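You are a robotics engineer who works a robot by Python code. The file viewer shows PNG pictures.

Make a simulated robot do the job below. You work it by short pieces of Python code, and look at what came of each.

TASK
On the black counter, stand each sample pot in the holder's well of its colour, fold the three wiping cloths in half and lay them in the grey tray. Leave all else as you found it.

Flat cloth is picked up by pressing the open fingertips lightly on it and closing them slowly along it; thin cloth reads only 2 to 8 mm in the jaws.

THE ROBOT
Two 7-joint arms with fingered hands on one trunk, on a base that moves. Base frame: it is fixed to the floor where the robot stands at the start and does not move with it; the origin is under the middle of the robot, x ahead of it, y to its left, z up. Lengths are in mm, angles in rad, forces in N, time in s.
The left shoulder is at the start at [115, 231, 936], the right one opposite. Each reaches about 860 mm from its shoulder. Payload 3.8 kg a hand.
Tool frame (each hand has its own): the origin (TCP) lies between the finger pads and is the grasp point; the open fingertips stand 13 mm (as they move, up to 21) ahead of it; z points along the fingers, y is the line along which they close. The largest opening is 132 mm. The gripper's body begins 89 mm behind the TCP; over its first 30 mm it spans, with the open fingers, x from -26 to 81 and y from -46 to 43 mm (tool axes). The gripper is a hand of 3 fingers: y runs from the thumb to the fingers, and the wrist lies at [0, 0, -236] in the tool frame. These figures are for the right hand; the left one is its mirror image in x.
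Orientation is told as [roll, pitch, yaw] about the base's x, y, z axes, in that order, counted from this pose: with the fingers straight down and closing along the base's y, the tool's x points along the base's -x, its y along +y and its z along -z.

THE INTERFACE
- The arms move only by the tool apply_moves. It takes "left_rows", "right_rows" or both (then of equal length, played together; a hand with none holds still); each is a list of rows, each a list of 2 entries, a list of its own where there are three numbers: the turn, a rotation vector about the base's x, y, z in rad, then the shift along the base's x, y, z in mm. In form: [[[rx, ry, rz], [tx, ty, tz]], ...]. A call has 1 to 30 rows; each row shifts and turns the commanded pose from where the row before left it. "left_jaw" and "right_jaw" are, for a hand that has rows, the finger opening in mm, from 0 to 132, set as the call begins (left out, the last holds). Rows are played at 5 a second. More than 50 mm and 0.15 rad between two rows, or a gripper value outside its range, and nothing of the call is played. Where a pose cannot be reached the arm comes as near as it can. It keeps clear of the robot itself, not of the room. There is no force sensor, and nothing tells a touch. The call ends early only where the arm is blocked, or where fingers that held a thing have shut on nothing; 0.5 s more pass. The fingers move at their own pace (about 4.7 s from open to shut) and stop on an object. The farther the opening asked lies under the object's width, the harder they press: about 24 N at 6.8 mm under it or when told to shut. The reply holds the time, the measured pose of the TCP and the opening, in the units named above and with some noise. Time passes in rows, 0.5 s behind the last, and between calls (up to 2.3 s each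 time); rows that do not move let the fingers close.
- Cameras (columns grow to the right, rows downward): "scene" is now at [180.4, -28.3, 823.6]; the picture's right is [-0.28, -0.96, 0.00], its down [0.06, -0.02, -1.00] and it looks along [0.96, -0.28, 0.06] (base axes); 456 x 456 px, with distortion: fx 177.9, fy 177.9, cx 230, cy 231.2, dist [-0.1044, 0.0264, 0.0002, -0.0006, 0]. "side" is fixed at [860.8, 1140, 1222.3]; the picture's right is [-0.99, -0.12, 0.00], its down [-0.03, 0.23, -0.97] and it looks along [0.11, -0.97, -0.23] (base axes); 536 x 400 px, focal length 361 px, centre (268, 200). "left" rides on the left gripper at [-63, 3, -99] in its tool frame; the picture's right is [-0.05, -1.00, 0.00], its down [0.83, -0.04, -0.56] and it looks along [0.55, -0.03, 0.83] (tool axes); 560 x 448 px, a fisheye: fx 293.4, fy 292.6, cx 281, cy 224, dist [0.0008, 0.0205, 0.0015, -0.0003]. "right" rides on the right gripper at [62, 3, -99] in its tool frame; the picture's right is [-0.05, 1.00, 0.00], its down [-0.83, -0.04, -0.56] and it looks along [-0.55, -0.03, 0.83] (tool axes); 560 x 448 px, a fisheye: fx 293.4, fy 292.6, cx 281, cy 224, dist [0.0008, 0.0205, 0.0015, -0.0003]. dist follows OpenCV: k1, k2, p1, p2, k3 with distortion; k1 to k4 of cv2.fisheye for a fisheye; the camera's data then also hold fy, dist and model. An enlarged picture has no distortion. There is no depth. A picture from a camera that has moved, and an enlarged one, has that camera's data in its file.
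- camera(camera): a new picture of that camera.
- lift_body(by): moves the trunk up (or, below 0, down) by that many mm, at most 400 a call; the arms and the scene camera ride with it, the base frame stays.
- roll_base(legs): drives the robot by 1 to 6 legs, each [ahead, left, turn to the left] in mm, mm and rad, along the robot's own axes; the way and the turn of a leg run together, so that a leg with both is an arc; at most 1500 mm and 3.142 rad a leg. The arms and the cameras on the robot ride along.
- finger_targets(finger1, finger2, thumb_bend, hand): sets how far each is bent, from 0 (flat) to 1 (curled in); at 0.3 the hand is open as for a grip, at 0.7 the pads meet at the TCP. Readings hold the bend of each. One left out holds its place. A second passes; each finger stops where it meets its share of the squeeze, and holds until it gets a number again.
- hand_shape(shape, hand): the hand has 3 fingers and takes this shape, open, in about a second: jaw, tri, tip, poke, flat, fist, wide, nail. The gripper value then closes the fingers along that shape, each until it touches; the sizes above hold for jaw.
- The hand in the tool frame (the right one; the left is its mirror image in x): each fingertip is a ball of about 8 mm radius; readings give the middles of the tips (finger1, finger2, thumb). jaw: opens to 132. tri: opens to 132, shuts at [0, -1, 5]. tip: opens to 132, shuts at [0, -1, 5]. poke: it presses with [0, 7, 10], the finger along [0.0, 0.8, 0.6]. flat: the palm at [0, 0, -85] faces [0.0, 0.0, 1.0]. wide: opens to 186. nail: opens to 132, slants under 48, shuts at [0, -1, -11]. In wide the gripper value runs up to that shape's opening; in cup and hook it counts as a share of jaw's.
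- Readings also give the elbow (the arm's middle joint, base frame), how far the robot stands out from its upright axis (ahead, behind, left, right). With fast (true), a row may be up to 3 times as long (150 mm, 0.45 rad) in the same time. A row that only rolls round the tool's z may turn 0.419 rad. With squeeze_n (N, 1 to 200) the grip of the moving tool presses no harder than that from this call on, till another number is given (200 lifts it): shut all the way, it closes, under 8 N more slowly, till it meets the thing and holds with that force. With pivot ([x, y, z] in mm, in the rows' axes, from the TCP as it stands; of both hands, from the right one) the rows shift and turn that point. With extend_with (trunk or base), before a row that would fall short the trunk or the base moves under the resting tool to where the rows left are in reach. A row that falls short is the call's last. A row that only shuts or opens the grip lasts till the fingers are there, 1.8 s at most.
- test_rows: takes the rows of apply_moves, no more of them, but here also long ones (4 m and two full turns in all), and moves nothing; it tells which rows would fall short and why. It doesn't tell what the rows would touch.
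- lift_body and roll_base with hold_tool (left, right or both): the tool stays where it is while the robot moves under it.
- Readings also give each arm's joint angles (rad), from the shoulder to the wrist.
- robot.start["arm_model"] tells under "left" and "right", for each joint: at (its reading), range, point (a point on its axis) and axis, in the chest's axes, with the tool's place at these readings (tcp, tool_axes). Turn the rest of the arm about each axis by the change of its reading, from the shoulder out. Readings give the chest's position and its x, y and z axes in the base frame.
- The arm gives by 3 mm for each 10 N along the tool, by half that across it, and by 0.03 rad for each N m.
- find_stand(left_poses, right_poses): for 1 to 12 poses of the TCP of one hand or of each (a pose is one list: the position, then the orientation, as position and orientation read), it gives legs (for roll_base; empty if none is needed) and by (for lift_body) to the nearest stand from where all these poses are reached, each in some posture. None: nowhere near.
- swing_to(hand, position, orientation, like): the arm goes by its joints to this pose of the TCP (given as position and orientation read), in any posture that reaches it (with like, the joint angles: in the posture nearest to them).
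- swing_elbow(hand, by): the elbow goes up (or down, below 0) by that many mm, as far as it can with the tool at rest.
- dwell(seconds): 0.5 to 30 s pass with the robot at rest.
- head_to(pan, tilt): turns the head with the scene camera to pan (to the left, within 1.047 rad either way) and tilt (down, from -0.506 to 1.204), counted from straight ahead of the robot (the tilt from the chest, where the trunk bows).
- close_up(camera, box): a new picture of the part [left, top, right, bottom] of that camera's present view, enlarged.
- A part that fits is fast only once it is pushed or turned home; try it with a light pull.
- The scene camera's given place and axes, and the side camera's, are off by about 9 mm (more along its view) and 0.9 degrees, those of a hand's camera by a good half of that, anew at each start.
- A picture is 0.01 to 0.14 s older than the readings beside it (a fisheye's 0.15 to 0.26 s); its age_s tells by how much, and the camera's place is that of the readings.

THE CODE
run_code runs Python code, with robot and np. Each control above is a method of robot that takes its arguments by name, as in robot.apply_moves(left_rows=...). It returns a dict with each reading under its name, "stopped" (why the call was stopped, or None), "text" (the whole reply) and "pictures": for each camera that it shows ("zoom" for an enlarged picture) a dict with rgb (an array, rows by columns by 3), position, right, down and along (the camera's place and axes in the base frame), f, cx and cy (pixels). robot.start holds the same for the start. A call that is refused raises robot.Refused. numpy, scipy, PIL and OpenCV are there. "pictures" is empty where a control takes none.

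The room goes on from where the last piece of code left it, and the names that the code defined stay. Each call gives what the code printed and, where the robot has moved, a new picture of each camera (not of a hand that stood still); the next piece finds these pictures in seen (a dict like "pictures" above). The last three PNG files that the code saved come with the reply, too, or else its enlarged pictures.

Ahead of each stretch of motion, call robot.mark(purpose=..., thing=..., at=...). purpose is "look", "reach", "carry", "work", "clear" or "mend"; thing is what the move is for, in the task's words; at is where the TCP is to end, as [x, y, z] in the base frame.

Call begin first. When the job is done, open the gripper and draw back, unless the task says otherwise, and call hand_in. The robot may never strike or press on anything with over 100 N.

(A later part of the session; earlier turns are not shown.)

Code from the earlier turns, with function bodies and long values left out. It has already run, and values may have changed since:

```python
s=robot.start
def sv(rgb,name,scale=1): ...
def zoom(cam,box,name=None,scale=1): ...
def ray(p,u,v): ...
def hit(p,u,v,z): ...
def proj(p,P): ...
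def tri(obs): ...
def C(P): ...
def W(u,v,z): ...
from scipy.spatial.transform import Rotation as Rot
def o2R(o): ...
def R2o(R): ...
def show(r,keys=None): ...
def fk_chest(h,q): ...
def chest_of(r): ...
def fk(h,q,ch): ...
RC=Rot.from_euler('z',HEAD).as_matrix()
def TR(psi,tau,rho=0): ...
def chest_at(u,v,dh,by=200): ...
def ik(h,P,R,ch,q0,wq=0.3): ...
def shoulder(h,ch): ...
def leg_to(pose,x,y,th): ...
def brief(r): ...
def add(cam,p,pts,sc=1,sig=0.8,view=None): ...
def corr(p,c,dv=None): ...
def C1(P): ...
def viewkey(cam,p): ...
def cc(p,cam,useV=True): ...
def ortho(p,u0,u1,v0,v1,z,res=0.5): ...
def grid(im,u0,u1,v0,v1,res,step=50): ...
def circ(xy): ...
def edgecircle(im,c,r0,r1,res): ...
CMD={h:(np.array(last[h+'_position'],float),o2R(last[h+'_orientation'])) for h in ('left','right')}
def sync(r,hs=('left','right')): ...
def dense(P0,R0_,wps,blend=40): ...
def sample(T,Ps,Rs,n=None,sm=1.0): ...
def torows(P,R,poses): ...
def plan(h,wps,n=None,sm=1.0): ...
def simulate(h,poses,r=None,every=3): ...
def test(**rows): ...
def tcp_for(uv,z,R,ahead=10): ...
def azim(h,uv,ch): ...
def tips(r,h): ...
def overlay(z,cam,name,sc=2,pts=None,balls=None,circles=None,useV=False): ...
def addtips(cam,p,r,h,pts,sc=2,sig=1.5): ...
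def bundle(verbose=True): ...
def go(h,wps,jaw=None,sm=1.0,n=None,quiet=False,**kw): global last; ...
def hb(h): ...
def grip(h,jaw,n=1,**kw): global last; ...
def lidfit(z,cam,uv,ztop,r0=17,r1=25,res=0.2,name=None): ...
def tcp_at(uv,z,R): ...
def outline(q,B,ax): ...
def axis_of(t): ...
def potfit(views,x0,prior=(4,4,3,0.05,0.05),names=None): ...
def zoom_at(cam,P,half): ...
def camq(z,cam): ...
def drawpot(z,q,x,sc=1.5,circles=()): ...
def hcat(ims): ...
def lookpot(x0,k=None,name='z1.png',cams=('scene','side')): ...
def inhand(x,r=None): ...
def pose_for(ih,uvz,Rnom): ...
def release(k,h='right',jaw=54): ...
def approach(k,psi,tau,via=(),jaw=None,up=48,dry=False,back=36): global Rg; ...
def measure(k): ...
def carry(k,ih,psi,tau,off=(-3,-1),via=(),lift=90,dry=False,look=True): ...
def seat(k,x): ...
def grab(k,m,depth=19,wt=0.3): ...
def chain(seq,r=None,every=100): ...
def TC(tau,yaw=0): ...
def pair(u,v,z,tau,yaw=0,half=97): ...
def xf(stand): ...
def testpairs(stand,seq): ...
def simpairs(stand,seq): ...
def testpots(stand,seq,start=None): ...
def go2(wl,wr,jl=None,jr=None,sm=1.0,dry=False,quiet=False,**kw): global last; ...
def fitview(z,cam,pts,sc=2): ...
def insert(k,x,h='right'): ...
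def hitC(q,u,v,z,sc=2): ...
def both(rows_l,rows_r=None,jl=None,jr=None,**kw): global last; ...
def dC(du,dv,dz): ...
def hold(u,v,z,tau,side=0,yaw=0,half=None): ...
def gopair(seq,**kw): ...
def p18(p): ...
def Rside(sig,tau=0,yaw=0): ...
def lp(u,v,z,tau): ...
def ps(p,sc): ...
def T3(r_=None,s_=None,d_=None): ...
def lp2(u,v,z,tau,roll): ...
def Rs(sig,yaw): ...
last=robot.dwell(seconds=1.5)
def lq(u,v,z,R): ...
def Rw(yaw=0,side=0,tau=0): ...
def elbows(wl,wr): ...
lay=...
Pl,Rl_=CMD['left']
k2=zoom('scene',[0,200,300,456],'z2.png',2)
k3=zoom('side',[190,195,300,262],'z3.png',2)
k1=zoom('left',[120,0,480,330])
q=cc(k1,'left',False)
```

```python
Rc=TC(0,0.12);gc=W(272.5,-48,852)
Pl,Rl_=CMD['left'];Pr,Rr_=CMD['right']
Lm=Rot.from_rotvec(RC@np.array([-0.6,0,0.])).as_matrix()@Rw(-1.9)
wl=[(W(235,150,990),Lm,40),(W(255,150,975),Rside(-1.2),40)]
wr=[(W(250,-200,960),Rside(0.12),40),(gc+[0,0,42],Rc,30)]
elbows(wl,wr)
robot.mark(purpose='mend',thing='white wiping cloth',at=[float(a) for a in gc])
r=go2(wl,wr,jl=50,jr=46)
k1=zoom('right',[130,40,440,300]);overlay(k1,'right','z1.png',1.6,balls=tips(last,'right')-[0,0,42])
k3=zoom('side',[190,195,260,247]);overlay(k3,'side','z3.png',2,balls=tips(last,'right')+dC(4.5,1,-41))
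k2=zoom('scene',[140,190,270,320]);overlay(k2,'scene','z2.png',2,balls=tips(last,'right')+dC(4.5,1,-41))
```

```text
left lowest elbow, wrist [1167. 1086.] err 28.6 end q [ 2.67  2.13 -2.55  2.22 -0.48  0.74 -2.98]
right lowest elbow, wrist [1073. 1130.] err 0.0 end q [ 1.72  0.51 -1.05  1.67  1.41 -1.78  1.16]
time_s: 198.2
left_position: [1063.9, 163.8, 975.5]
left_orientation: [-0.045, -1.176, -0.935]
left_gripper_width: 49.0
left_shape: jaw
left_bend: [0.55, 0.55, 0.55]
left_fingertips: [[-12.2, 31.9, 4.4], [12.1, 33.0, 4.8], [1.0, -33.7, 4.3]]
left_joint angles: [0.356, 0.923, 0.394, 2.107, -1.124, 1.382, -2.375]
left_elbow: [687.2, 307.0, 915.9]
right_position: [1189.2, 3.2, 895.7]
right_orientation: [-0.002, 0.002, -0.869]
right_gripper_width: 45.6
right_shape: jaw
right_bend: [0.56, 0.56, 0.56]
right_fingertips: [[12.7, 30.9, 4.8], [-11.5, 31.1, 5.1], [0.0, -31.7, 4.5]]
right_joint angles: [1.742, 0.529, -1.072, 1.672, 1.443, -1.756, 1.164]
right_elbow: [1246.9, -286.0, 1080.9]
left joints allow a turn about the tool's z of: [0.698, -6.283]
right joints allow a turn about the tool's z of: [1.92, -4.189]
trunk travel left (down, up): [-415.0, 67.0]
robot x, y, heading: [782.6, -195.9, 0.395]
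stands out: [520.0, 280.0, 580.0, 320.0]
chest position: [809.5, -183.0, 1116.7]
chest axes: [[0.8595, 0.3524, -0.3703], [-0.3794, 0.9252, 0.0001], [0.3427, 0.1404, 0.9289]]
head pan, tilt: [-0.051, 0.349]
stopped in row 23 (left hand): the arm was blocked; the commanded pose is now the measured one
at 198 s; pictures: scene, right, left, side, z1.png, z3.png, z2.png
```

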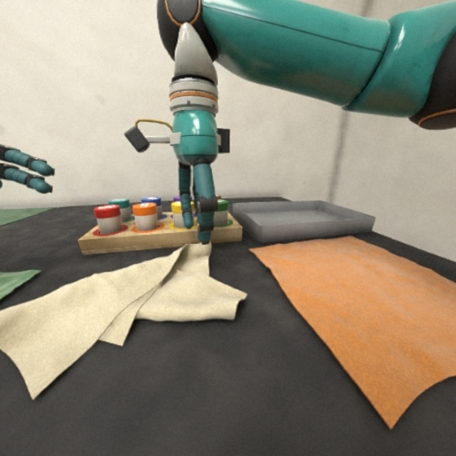

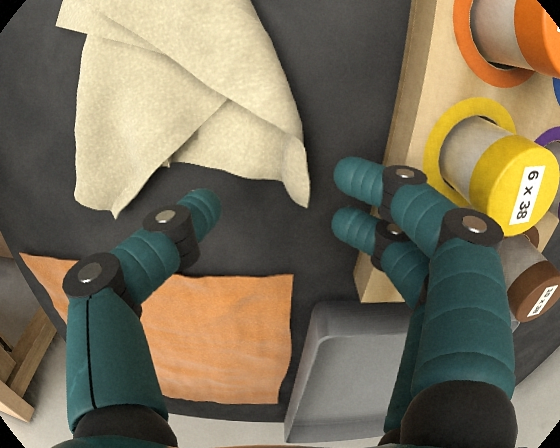

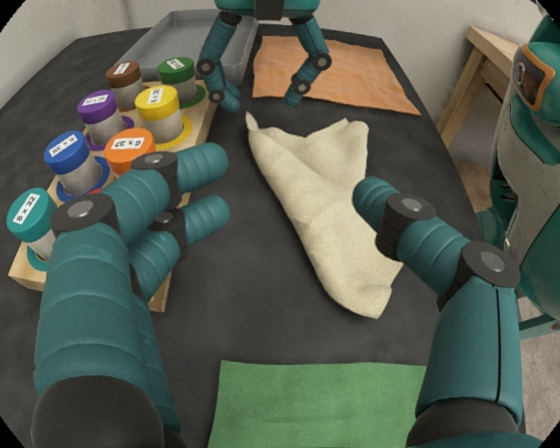

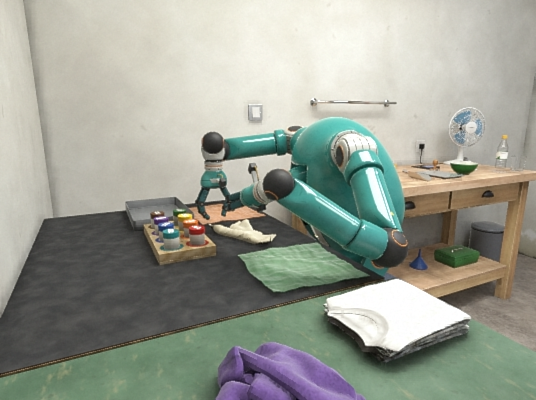

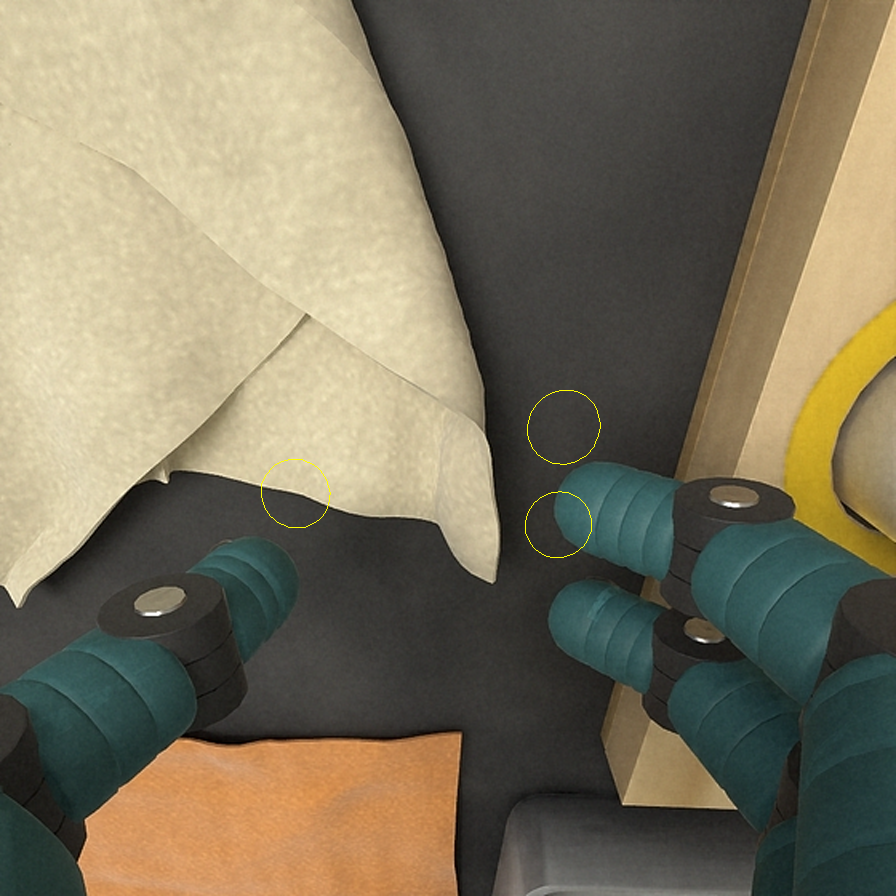

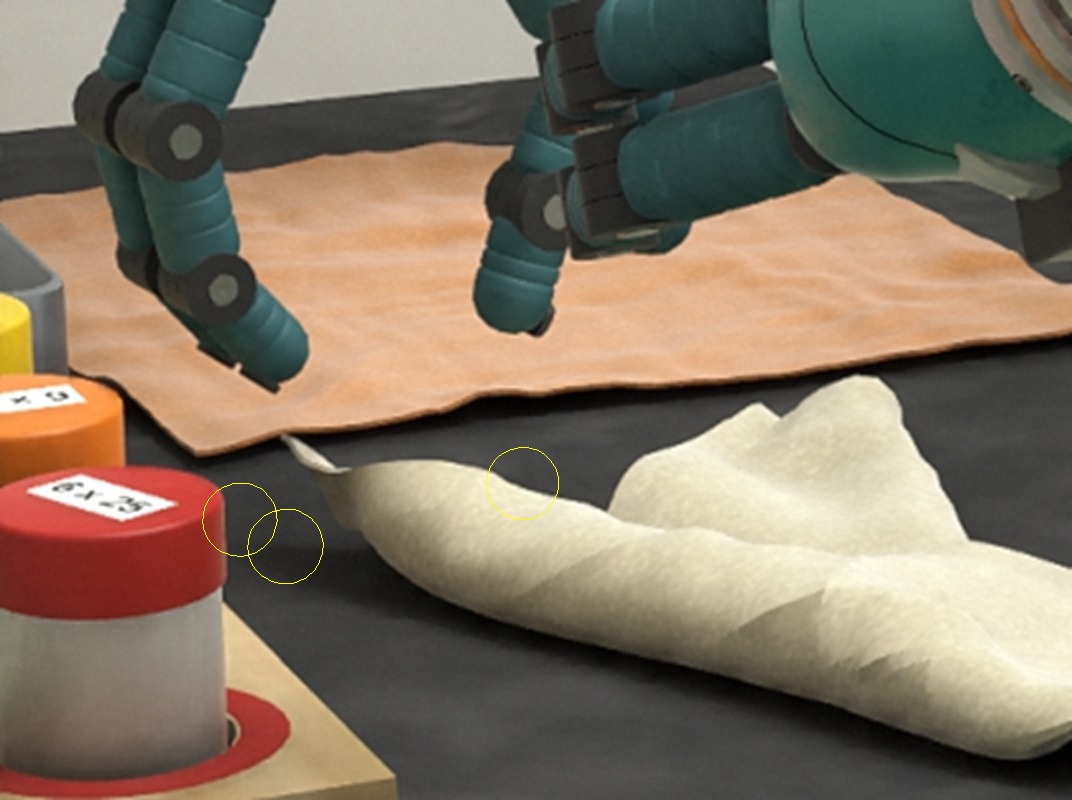

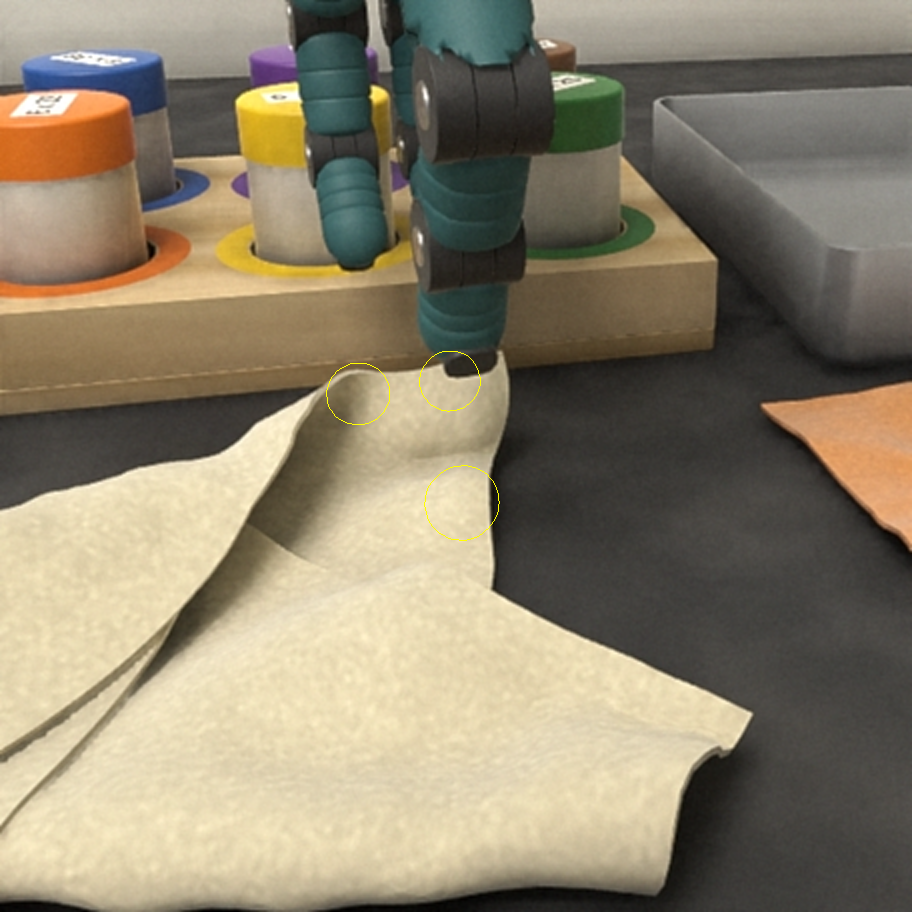

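```python
import inspect
r=robot.camera(camera='side')
a=s['pictures']['side']['rgb']; b=r['pictures']['side']['rgb']
from PIL import Image
im=np.hstack([a,b]); Image.fromarray(im).resize((im.shape[1]*3//2,im.shape[0]*3//2),Image.LANCZOS).save('/tmp/cmp.png')
r2=robot.camera(camera='scene')
Image.fromarray(r2['pictures']['scene']['rgb']).resize((912,912),Image.LANCZOS).save('/tmp/sc.png')
print(r['text'])
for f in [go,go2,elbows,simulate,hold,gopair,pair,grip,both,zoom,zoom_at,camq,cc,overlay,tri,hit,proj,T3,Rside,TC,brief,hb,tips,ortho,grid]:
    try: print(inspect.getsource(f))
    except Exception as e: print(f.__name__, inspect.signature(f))
```

```text
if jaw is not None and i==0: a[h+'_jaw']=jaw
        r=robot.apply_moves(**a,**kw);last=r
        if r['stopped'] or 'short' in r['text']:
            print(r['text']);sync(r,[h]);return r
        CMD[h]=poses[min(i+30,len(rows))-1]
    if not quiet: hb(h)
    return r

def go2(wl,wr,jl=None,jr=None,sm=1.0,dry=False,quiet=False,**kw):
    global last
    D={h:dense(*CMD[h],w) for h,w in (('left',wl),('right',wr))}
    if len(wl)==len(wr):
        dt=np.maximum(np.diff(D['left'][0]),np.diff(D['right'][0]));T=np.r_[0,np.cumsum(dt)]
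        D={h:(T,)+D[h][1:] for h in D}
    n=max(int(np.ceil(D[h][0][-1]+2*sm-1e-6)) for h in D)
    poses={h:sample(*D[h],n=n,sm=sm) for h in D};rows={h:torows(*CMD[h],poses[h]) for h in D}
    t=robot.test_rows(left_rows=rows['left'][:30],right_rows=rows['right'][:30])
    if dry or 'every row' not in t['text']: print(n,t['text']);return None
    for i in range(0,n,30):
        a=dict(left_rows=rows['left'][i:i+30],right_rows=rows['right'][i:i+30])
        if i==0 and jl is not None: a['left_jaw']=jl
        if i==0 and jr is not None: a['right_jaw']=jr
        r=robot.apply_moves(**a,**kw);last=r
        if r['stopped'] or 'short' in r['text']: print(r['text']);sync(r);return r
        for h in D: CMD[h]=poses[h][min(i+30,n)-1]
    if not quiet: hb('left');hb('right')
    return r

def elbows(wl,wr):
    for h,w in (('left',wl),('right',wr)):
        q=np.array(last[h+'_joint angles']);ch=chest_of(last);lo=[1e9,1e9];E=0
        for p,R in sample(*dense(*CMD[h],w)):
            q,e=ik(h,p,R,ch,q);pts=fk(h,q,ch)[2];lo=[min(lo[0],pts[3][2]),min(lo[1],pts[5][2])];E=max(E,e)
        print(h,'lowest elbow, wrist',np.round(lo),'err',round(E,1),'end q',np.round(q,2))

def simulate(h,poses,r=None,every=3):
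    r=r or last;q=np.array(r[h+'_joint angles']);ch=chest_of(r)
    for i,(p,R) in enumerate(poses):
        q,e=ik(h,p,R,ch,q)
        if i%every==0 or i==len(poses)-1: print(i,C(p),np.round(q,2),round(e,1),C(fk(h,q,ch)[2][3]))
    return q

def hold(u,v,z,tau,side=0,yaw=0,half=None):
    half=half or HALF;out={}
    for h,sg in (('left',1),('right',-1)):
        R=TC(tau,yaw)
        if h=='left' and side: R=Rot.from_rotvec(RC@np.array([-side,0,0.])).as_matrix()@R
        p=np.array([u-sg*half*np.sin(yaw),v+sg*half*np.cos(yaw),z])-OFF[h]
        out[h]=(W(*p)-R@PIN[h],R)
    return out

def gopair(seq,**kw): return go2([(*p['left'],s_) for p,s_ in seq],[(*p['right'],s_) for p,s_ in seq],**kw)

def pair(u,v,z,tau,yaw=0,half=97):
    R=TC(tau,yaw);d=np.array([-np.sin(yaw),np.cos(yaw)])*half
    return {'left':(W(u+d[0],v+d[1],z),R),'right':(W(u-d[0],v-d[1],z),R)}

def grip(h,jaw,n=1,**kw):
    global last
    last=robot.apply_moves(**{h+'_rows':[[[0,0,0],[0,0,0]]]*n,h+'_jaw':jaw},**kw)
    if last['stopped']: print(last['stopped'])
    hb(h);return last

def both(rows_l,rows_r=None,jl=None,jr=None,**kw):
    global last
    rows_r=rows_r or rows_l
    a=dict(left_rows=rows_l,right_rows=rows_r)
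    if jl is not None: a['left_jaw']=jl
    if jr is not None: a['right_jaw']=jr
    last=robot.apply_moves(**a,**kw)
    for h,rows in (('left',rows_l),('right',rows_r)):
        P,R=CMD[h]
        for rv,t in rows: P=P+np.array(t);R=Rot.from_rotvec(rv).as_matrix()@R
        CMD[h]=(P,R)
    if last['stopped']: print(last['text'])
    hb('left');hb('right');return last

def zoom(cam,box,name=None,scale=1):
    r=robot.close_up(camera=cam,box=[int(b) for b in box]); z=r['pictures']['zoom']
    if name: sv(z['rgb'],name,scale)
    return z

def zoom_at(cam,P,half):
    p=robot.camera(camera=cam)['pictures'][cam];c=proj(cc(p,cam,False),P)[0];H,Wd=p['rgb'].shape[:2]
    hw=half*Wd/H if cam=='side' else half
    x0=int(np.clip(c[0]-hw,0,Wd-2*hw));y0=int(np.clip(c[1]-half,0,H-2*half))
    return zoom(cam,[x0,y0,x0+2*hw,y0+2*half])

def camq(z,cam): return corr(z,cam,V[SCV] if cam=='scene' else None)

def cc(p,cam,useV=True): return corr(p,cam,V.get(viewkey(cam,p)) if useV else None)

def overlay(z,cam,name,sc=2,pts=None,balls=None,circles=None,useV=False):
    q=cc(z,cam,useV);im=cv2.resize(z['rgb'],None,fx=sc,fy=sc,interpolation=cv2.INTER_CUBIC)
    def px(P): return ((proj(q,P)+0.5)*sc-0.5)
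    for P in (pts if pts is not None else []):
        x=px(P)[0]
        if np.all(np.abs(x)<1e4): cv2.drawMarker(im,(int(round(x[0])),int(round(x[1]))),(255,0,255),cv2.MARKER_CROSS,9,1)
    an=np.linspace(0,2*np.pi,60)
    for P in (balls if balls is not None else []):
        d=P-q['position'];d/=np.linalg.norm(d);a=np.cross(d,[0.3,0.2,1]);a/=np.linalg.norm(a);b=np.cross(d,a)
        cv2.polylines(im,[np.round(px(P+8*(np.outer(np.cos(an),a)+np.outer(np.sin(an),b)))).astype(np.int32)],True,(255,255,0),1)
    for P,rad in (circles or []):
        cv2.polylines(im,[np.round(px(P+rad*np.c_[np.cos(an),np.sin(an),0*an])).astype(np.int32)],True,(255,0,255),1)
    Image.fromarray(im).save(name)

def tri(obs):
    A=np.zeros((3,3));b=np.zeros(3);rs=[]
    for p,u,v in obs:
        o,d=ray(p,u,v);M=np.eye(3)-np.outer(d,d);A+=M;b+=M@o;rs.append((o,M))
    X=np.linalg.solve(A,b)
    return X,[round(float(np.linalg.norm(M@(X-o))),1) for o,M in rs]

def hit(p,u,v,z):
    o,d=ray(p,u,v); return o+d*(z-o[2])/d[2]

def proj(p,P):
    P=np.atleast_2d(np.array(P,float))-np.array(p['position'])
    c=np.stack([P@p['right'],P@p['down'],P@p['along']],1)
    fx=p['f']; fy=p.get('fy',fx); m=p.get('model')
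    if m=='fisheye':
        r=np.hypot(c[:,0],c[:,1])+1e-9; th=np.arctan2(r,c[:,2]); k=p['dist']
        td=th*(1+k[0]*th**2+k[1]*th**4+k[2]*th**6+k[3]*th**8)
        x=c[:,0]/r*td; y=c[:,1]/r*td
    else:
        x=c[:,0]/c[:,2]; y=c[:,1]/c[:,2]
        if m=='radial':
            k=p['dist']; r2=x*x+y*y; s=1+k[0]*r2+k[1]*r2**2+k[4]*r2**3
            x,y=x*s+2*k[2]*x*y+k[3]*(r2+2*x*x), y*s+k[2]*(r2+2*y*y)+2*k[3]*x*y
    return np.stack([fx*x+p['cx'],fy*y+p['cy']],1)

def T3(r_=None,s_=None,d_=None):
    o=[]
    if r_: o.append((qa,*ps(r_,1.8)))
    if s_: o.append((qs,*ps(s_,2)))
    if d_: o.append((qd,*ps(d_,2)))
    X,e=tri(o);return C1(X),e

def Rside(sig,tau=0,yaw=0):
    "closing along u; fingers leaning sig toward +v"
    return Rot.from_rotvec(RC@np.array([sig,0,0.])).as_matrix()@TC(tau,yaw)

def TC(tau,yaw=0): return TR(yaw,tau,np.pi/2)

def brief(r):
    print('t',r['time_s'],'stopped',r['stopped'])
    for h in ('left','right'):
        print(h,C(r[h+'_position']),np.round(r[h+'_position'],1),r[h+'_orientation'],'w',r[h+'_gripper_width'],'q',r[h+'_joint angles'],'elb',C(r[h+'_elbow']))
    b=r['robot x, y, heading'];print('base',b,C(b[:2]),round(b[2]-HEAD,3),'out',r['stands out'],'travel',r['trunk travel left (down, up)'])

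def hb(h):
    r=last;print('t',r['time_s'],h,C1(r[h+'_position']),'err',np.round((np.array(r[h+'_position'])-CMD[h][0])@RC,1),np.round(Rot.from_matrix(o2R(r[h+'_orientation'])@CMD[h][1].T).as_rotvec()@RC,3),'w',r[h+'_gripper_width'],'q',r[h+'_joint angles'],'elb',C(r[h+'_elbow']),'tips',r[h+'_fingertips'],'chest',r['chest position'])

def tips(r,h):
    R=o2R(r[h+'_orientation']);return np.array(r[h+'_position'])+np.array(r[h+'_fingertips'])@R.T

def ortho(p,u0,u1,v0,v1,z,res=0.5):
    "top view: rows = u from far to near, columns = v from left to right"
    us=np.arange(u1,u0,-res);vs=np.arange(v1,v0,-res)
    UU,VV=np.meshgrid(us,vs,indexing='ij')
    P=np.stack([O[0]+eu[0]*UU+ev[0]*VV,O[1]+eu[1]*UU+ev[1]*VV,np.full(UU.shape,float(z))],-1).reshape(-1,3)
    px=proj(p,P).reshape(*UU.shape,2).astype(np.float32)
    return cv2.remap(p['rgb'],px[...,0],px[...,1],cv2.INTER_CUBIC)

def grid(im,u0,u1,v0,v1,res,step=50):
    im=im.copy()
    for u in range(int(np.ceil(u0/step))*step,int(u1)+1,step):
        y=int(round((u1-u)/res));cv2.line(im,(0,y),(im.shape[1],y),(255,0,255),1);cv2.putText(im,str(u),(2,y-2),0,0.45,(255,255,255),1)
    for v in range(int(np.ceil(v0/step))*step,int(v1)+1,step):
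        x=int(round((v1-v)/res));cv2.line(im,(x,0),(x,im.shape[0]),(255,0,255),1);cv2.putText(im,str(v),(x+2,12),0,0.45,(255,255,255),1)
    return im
at 198 s; pictures: cmp.png, sc.png
```

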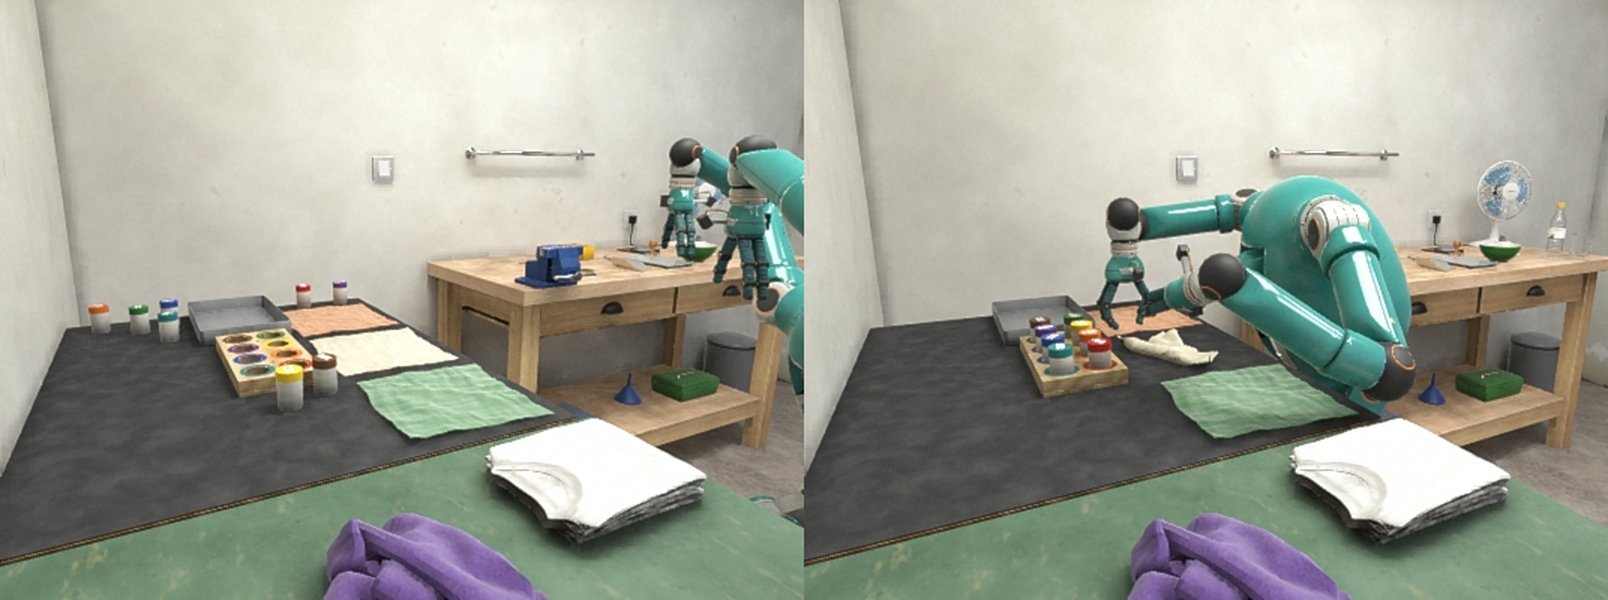

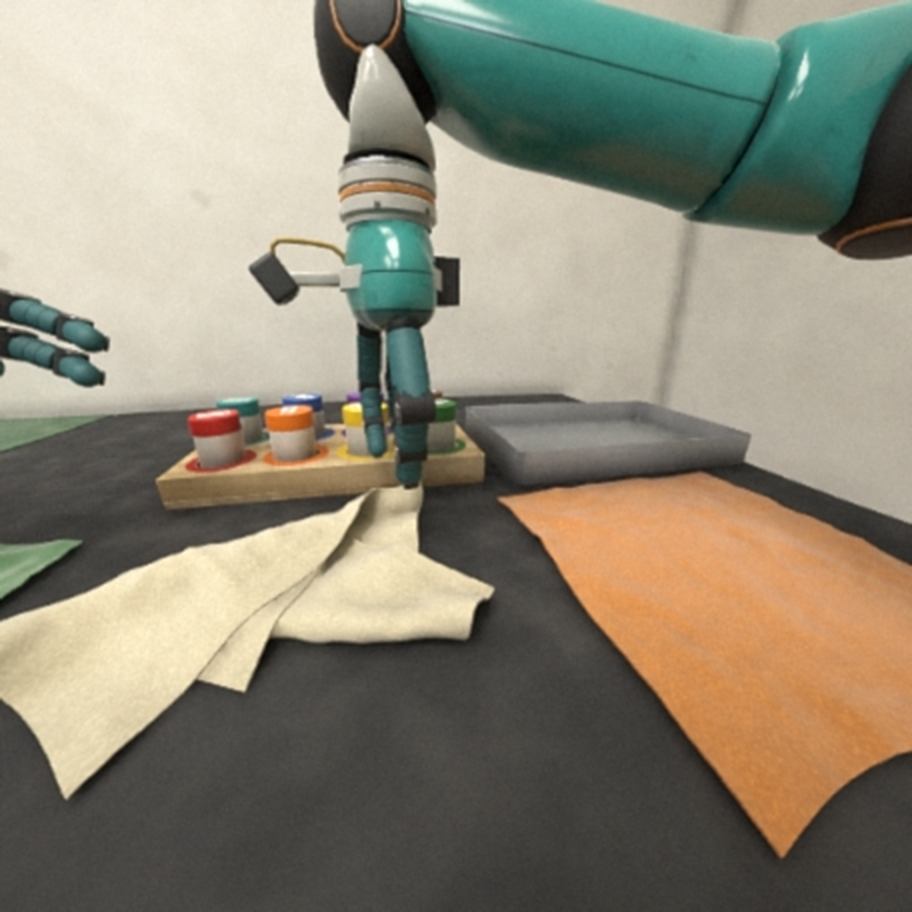

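```python
import cv2
ga=cv2.cvtColor(a,cv2.COLOR_RGB2GRAY).astype(np.float32);gb=cv2.cvtColor(b,cv2.COLOR_RGB2GRAY).astype(np.float32)
for nm,(x0,y0,x1,y1) in dict(shirt=(318,285,475,365),greenL=(235,245,300,297),purple=(215,340,360,400)).items():
    print(nm,cv2.phaseCorrelate(ga[y0:y1,x0:x1],gb[y0:y1,x0:x1]))
pr=robot.camera(camera='right')['pictures']['right'];pl=robot.camera(camera='left')['pictures']['left']
Image.fromarray(np.hstack([pl['rgb'],pr['rgb']])).resize((1680,672),Image.LANCZOS).save('/tmp/h.png')
o=ortho(cc(pr,'right',False),30,380,-150,220,840,0.4)
Image.fromarray(grid(o,30,380,-150,220,0.4)).save('/tmp/o1.png')
ps_=robot.camera(camera='scene')['pictures']['scene']
z_=zoom('scene',[0,170,280,450])
o=ortho(camq(z_,'scene'),30,380,-150,220,840,0.4)
Image.fromarray(grid(o,30,380,-150,220,0.4)).save('/tmp/o2.png')
brief(last)
```

```text
shirt ((0.005514823502181798, 0.02428693694709949), 0.9727191661298275)
greenL ((0.15598965945513754, 0.1582265394161304), 0.8761501280368601)
purple ((0.05658960303428273, -0.015035926764216612), 0.993896328608195)
t 198.2 stopped stopped in row 23 (left hand): the arm was blocked; the commanded pose is now the measured one
left [256. 152. 976.] [1063.9  163.8  975.5] [-0.045, -1.176, -0.935] w 49.0 q [0.356, 0.923, 0.394, 2.107, -1.124, 1.382, -2.375] elb [ 20. 479. 916.]
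right [272. -51. 896.] [1189.2    3.2  895.7] [-0.002, 0.002, -0.869] w 45.6 q [1.742, 0.529, -1.072, 1.672, 1.443, -1.756, 1.164] elb [ 161. -324. 1081.]
base [782.6, -195.9, 0.395] [-177.    7.] -0.188 out [520.0, 280.0, 580.0, 320.0] travel [-415.0, 67.0]
at 198 s; pictures: h.png, o1.png, o2.png
```

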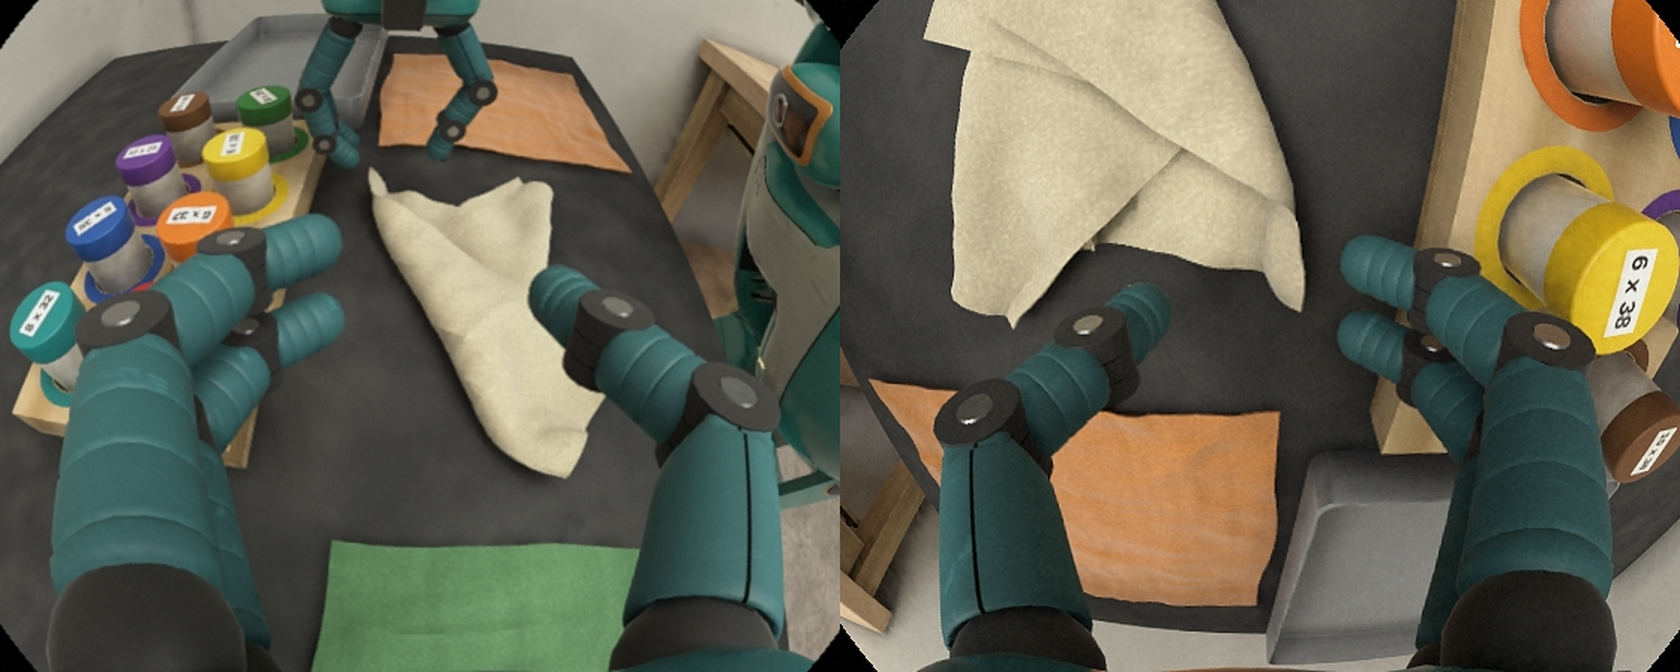

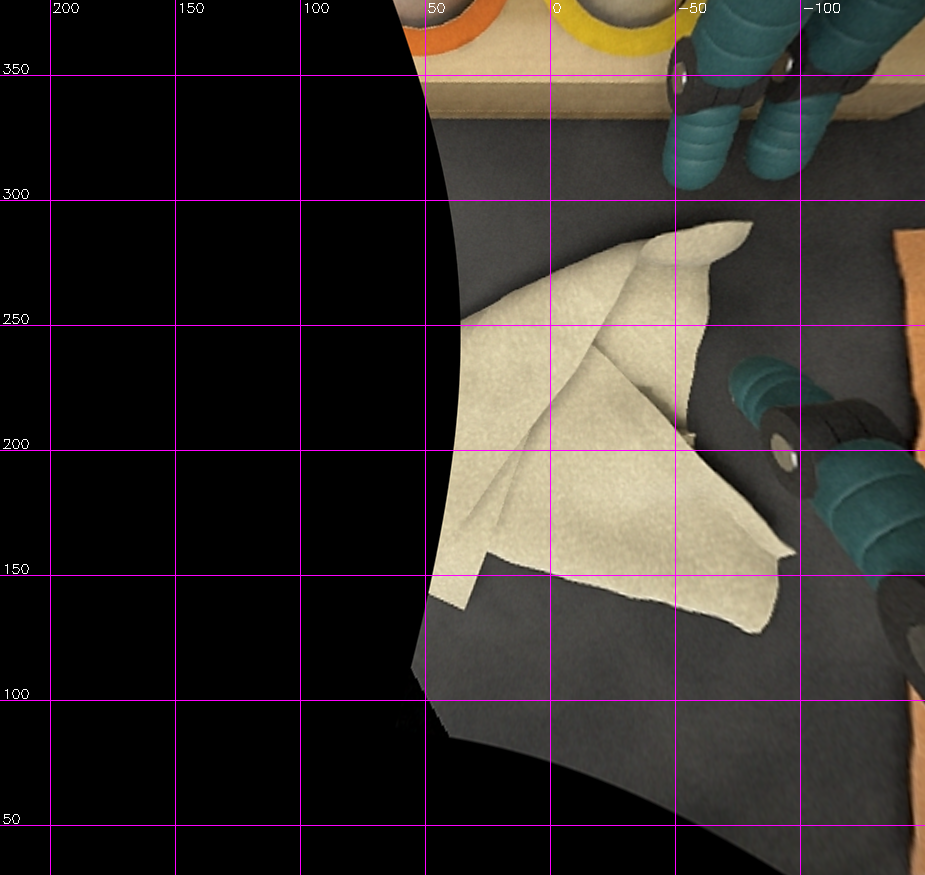

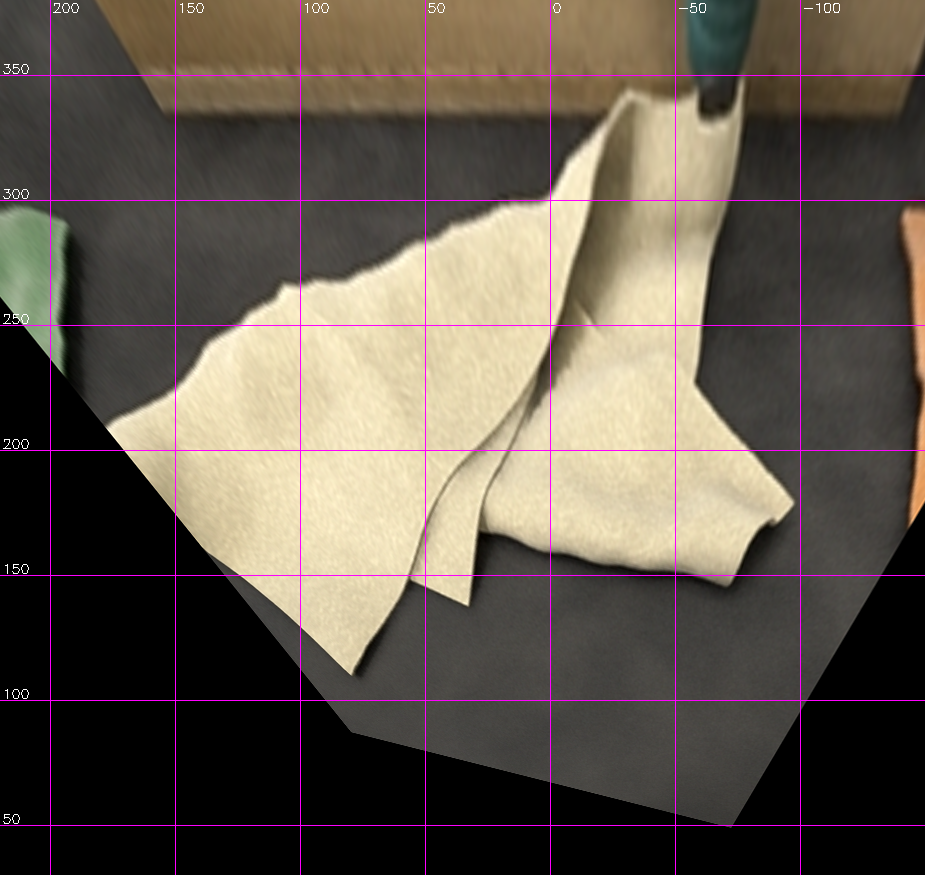

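```python
print([ (j['range']) for j in s['arm_model']['left']['joints']] if 'joints' in s['arm_model']['left'] else s['arm_model']['left'])
robot.mark(purpose='mend',thing='left elbow clear of the counter',at=[float(x) for x in CMD['left'][0]])
last=robot.swing_elbow(hand='left',by=170)
print(last['text'])
brief(last)
```

```text
{'at': [2.83459, 1.01107, -1.1849, 1.7668, -0.81961, 1.91899, 0.00733], 'range': [[-1.15192, 2.96706], [-0.40143, 2.56563], [-2.56563, 2.56563], [0.03491, 2.51327], [-2.86234, 2.86234], [-2.00713, 2.00713], [-3.00197, 3.00197]], 'point': [[20.0, 173.9, 0.0], [26.2, 231.1, 38.1], [48.3, 270.8, 123.5], [94.8, 337.5, 336.1], [79.7, 255.0, 390.1], [35.7, 65.3, 445.0], [69.3, 64.9, 401.4]], 'axis': [[0.0, -0.9553, -0.2955], [-0.9533, -0.0893, 0.2887], [-0.2289, -0.41, -0.8829], [0.9574, -0.2589, -0.1281], [0.2173, 0.9377, -0.2712], [0.7925, -0.0072, 0.6098], [-0.6097, 0.0066, 0.7926]], 'slides': [False, False, False, False, False, False, False], 'tcp': [179.9, 63.7, 257.7], 'tool_axes': [[-0.7926, -0.0001, -0.6098], [0.0039, 1.0, -0.0053], [0.6097, -0.0066, -0.7926]]}
time_s: 199.8
left_position: [1063.7, 164.2, 975.5]
left_orientation: [-0.037, -1.178, -0.946]
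left_gripper_width: 49.0
left_shape: jaw
left_bend: [0.55, 0.55, 0.55]
left_fingertips: [[-12.2, 31.9, 4.4], [12.1, 33.0, 4.8], [1.0, -33.7, 4.3]]
left_joint angles: [0.105, 1.492, 0.197, 2.089, -0.602, 0.895, -2.831]
left_elbow: [643.9, 359.0, 1077.9]
right_position: [1189.1, 3.5, 895.5]
right_orientation: [-0.002, 0.002, -0.869]
right_gripper_width: 45.6
right_shape: jaw
right_bend: [0.56, 0.56, 0.56]
right_fingertips: [[12.7, 30.9, 4.8], [-11.5, 31.1, 5.1], [0.0, -31.7, 4.5]]
right_joint angles: [1.742, 0.529, -1.072, 1.672, 1.443, -1.756, 1.164]
right_elbow: [1246.9, -286.0, 1080.9]
trunk travel left (down, up): [-415.0, 67.0]
robot x, y, heading: [782.5, -195.8, 0.395]
stands out: [520.0, 280.0, 630.0, 320.0]
chest position: [809.8, -182.3, 1116.5]
chest axes: [[0.8591, 0.3524, -0.371], [-0.3796, 0.9252, -0.0001], [0.3432, 0.1409, 0.9286]]
head pan, tilt: [-0.051, 0.349]
t 199.8 stopped None
left [256. 153. 976.] [1063.7  164.2  975.5] [-0.037, -1.178, -0.946] w 49.0 q [0.105, 1.492, 0.197, 2.089, -0.602, 0.895, -2.831] elb [  13.  546. 1078.]
right [272. -51. 896.] [1189.1    3.5  895.5] [-0.002, 0.002, -0.869] w 45.6 q [1.742, 0.529, -1.072, 1.672, 1.443, -1.756, 1.164] elb [ 161. -324. 1081.]
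base [782.5, -195.8, 0.395] [-177.    7.] -0.188 out [520.0, 280.0, 630.0, 320.0] travel [-415.0, 67.0]
at 200 s; pictures: scene, side
```

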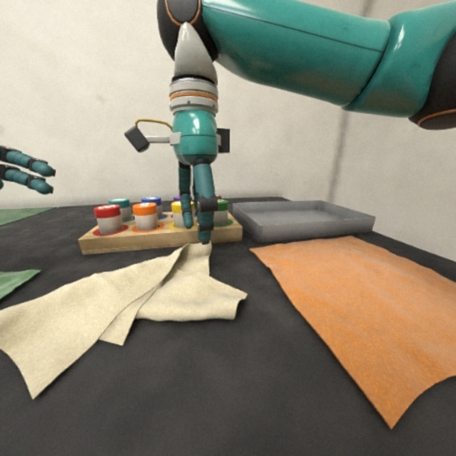

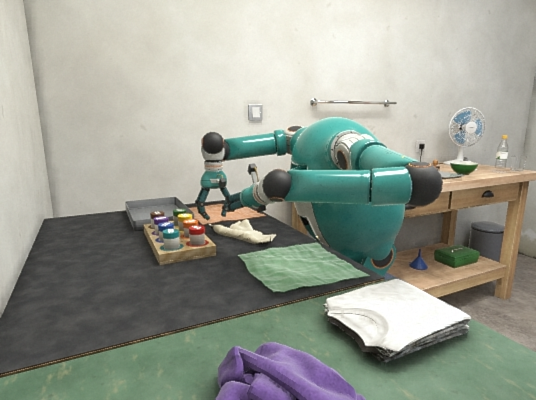

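```python
sync(last,['left'])
gc=W(271,-39,850.5)
robot.mark(purpose='mend',thing='white wiping cloth: pinch its standing corner',at=[float(x) for x in gc])
r=go('right',[(W(271.5,-41,880),Rc,20),(gc,Rc,12)])
pr=robot.camera(camera='right')['pictures']['right']
overlay(pr,'right','/tmp/a.png',sc=2,balls=list(tips(last,'right')))
z_=zoom_at('scene',W(271,-39,855),45);sv(z_['rgb'],'/tmp/b.png',2)
z_=zoom_at('left',W(271,-39,855),70);sv(z_['rgb'],'/tmp/c.png',2)
```

```text
t 202.0 right [269.9 -39.9 850.2] err [-1.1 -0.9 -0.3] [ 0.002  0.002 -0.001] w 45.6 q [1.681, 0.487, -1.126, 1.653, 1.365, -1.696, 1.166] elb [ 160. -316. 1055.] tips [[12.7, 30.9, 4.8], [-11.5, 31.1, 5.1], [0.0, -31.7, 4.5]] chest [809.7, -182.5, 1116.5]
at 202 s; pictures: scene, right, side, a.png, b.png, c.png
```

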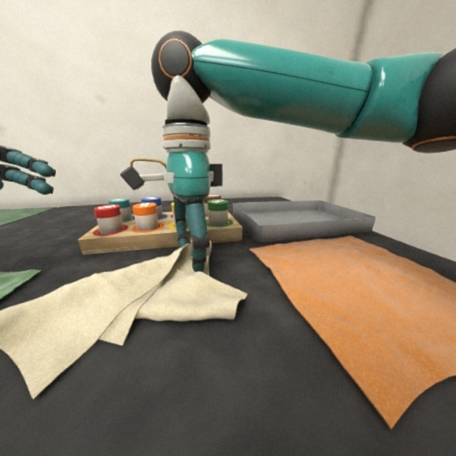

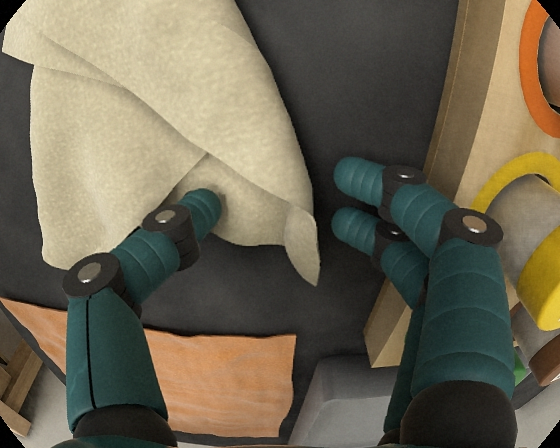

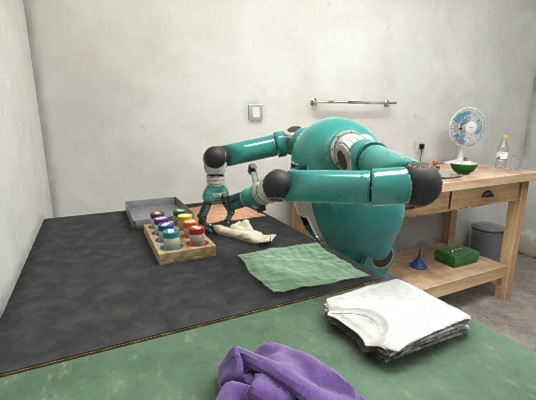

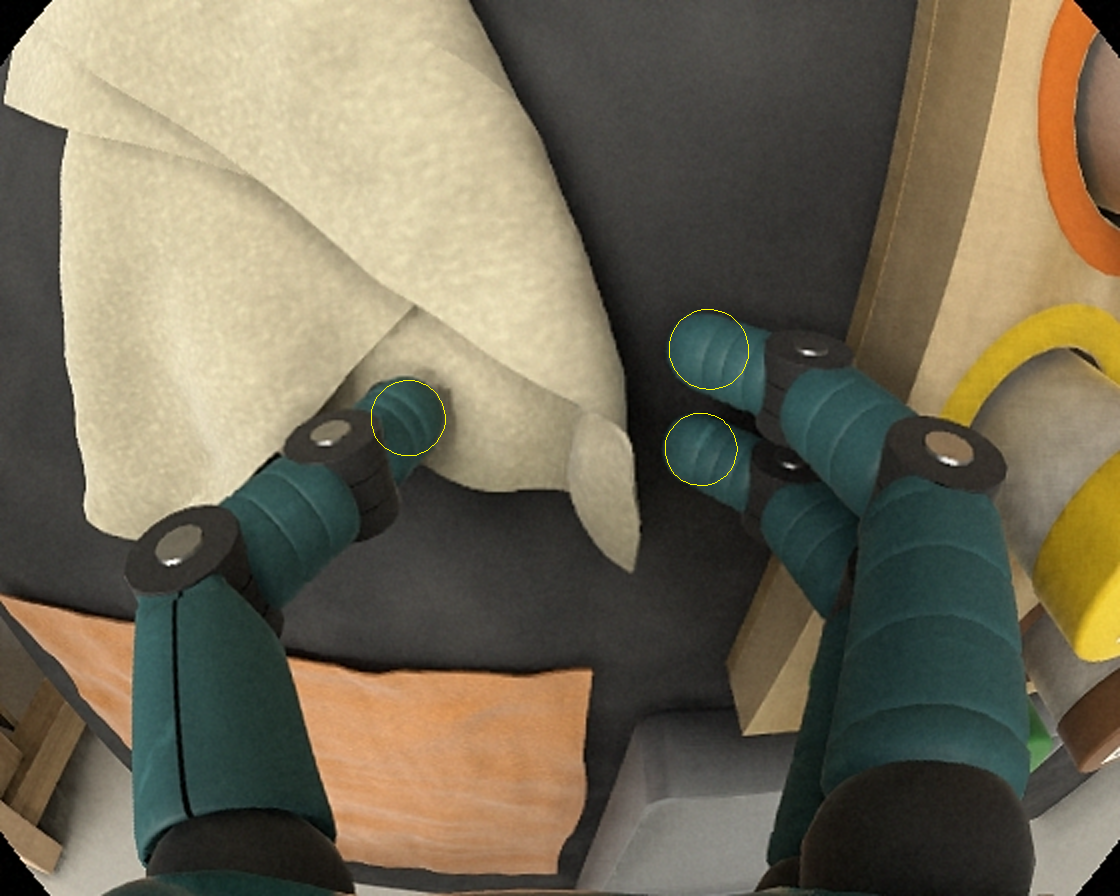

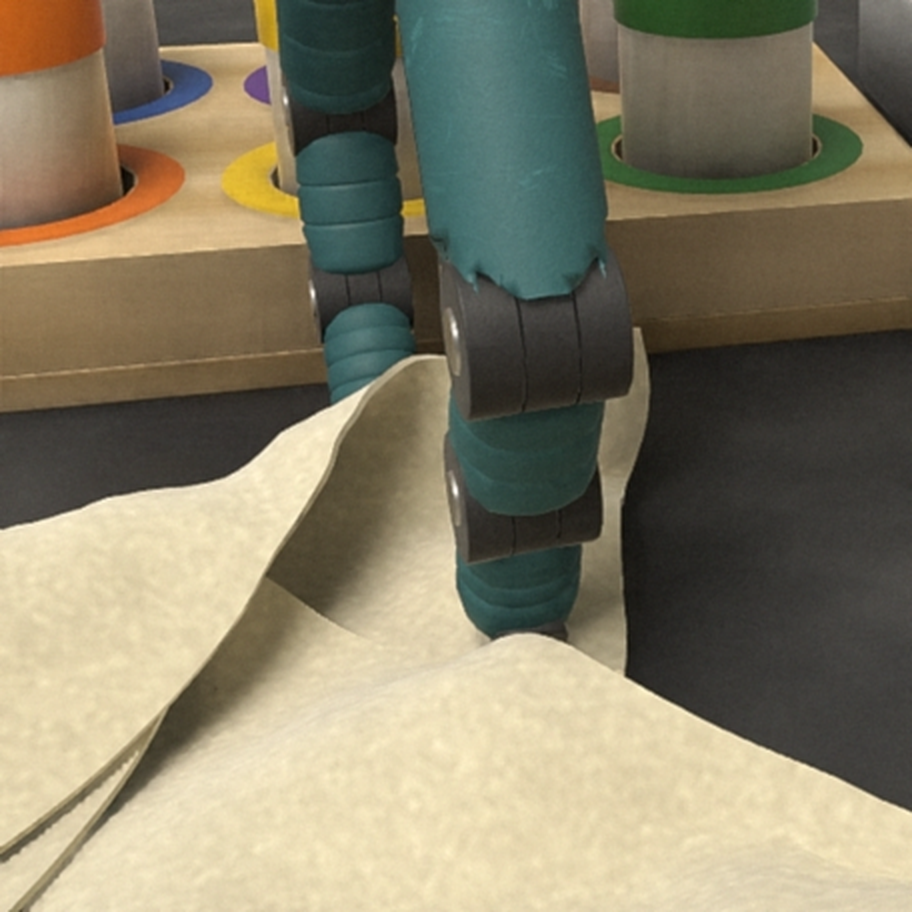

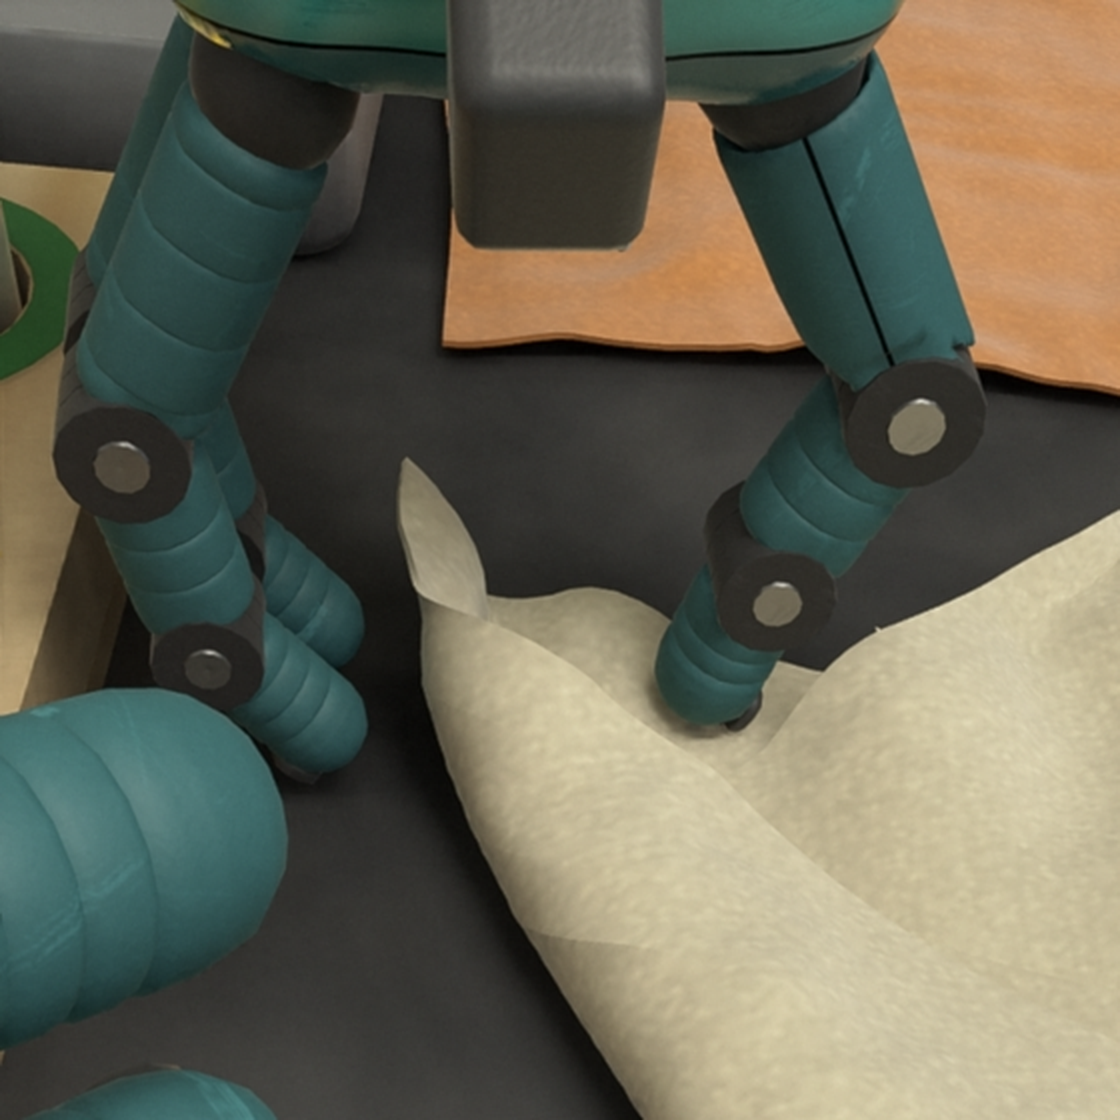

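```python
r=grip('right',0,n=12,squeeze_n=6)
print(last['right_bend'])
z_=zoom_at('right',W(271,-39,855),90);sv(z_['rgb'],'/tmp/a.png',1.6)
z_=zoom_at('scene',W(271,-39,855),45);sv(z_['rgb'],'/tmp/b.png',2)
z_=zoom_at('left',W(271,-39,855),70);sv(z_['rgb'],'/tmp/c.png',1.6)
```

```text
t 207.1 right [270.  -39.3 850.9] err [-1.  -0.3  0.4] [ 0.002  0.002 -0.001] w 0.0 q [1.682, 0.485, -1.126, 1.649, 1.365, -1.696, 1.166] elb [ 159. -316. 1056.] tips [[12.9, 4.4, 7.2], [-12.7, 6.5, 6.4], [-0.5, -6.6, 6.4]] chest [809.6, -182.5, 1116.5]
[0.71, 0.7, 0.7]
at 207 s; pictures: scene, right, side, a.png, b.png, c.png
```

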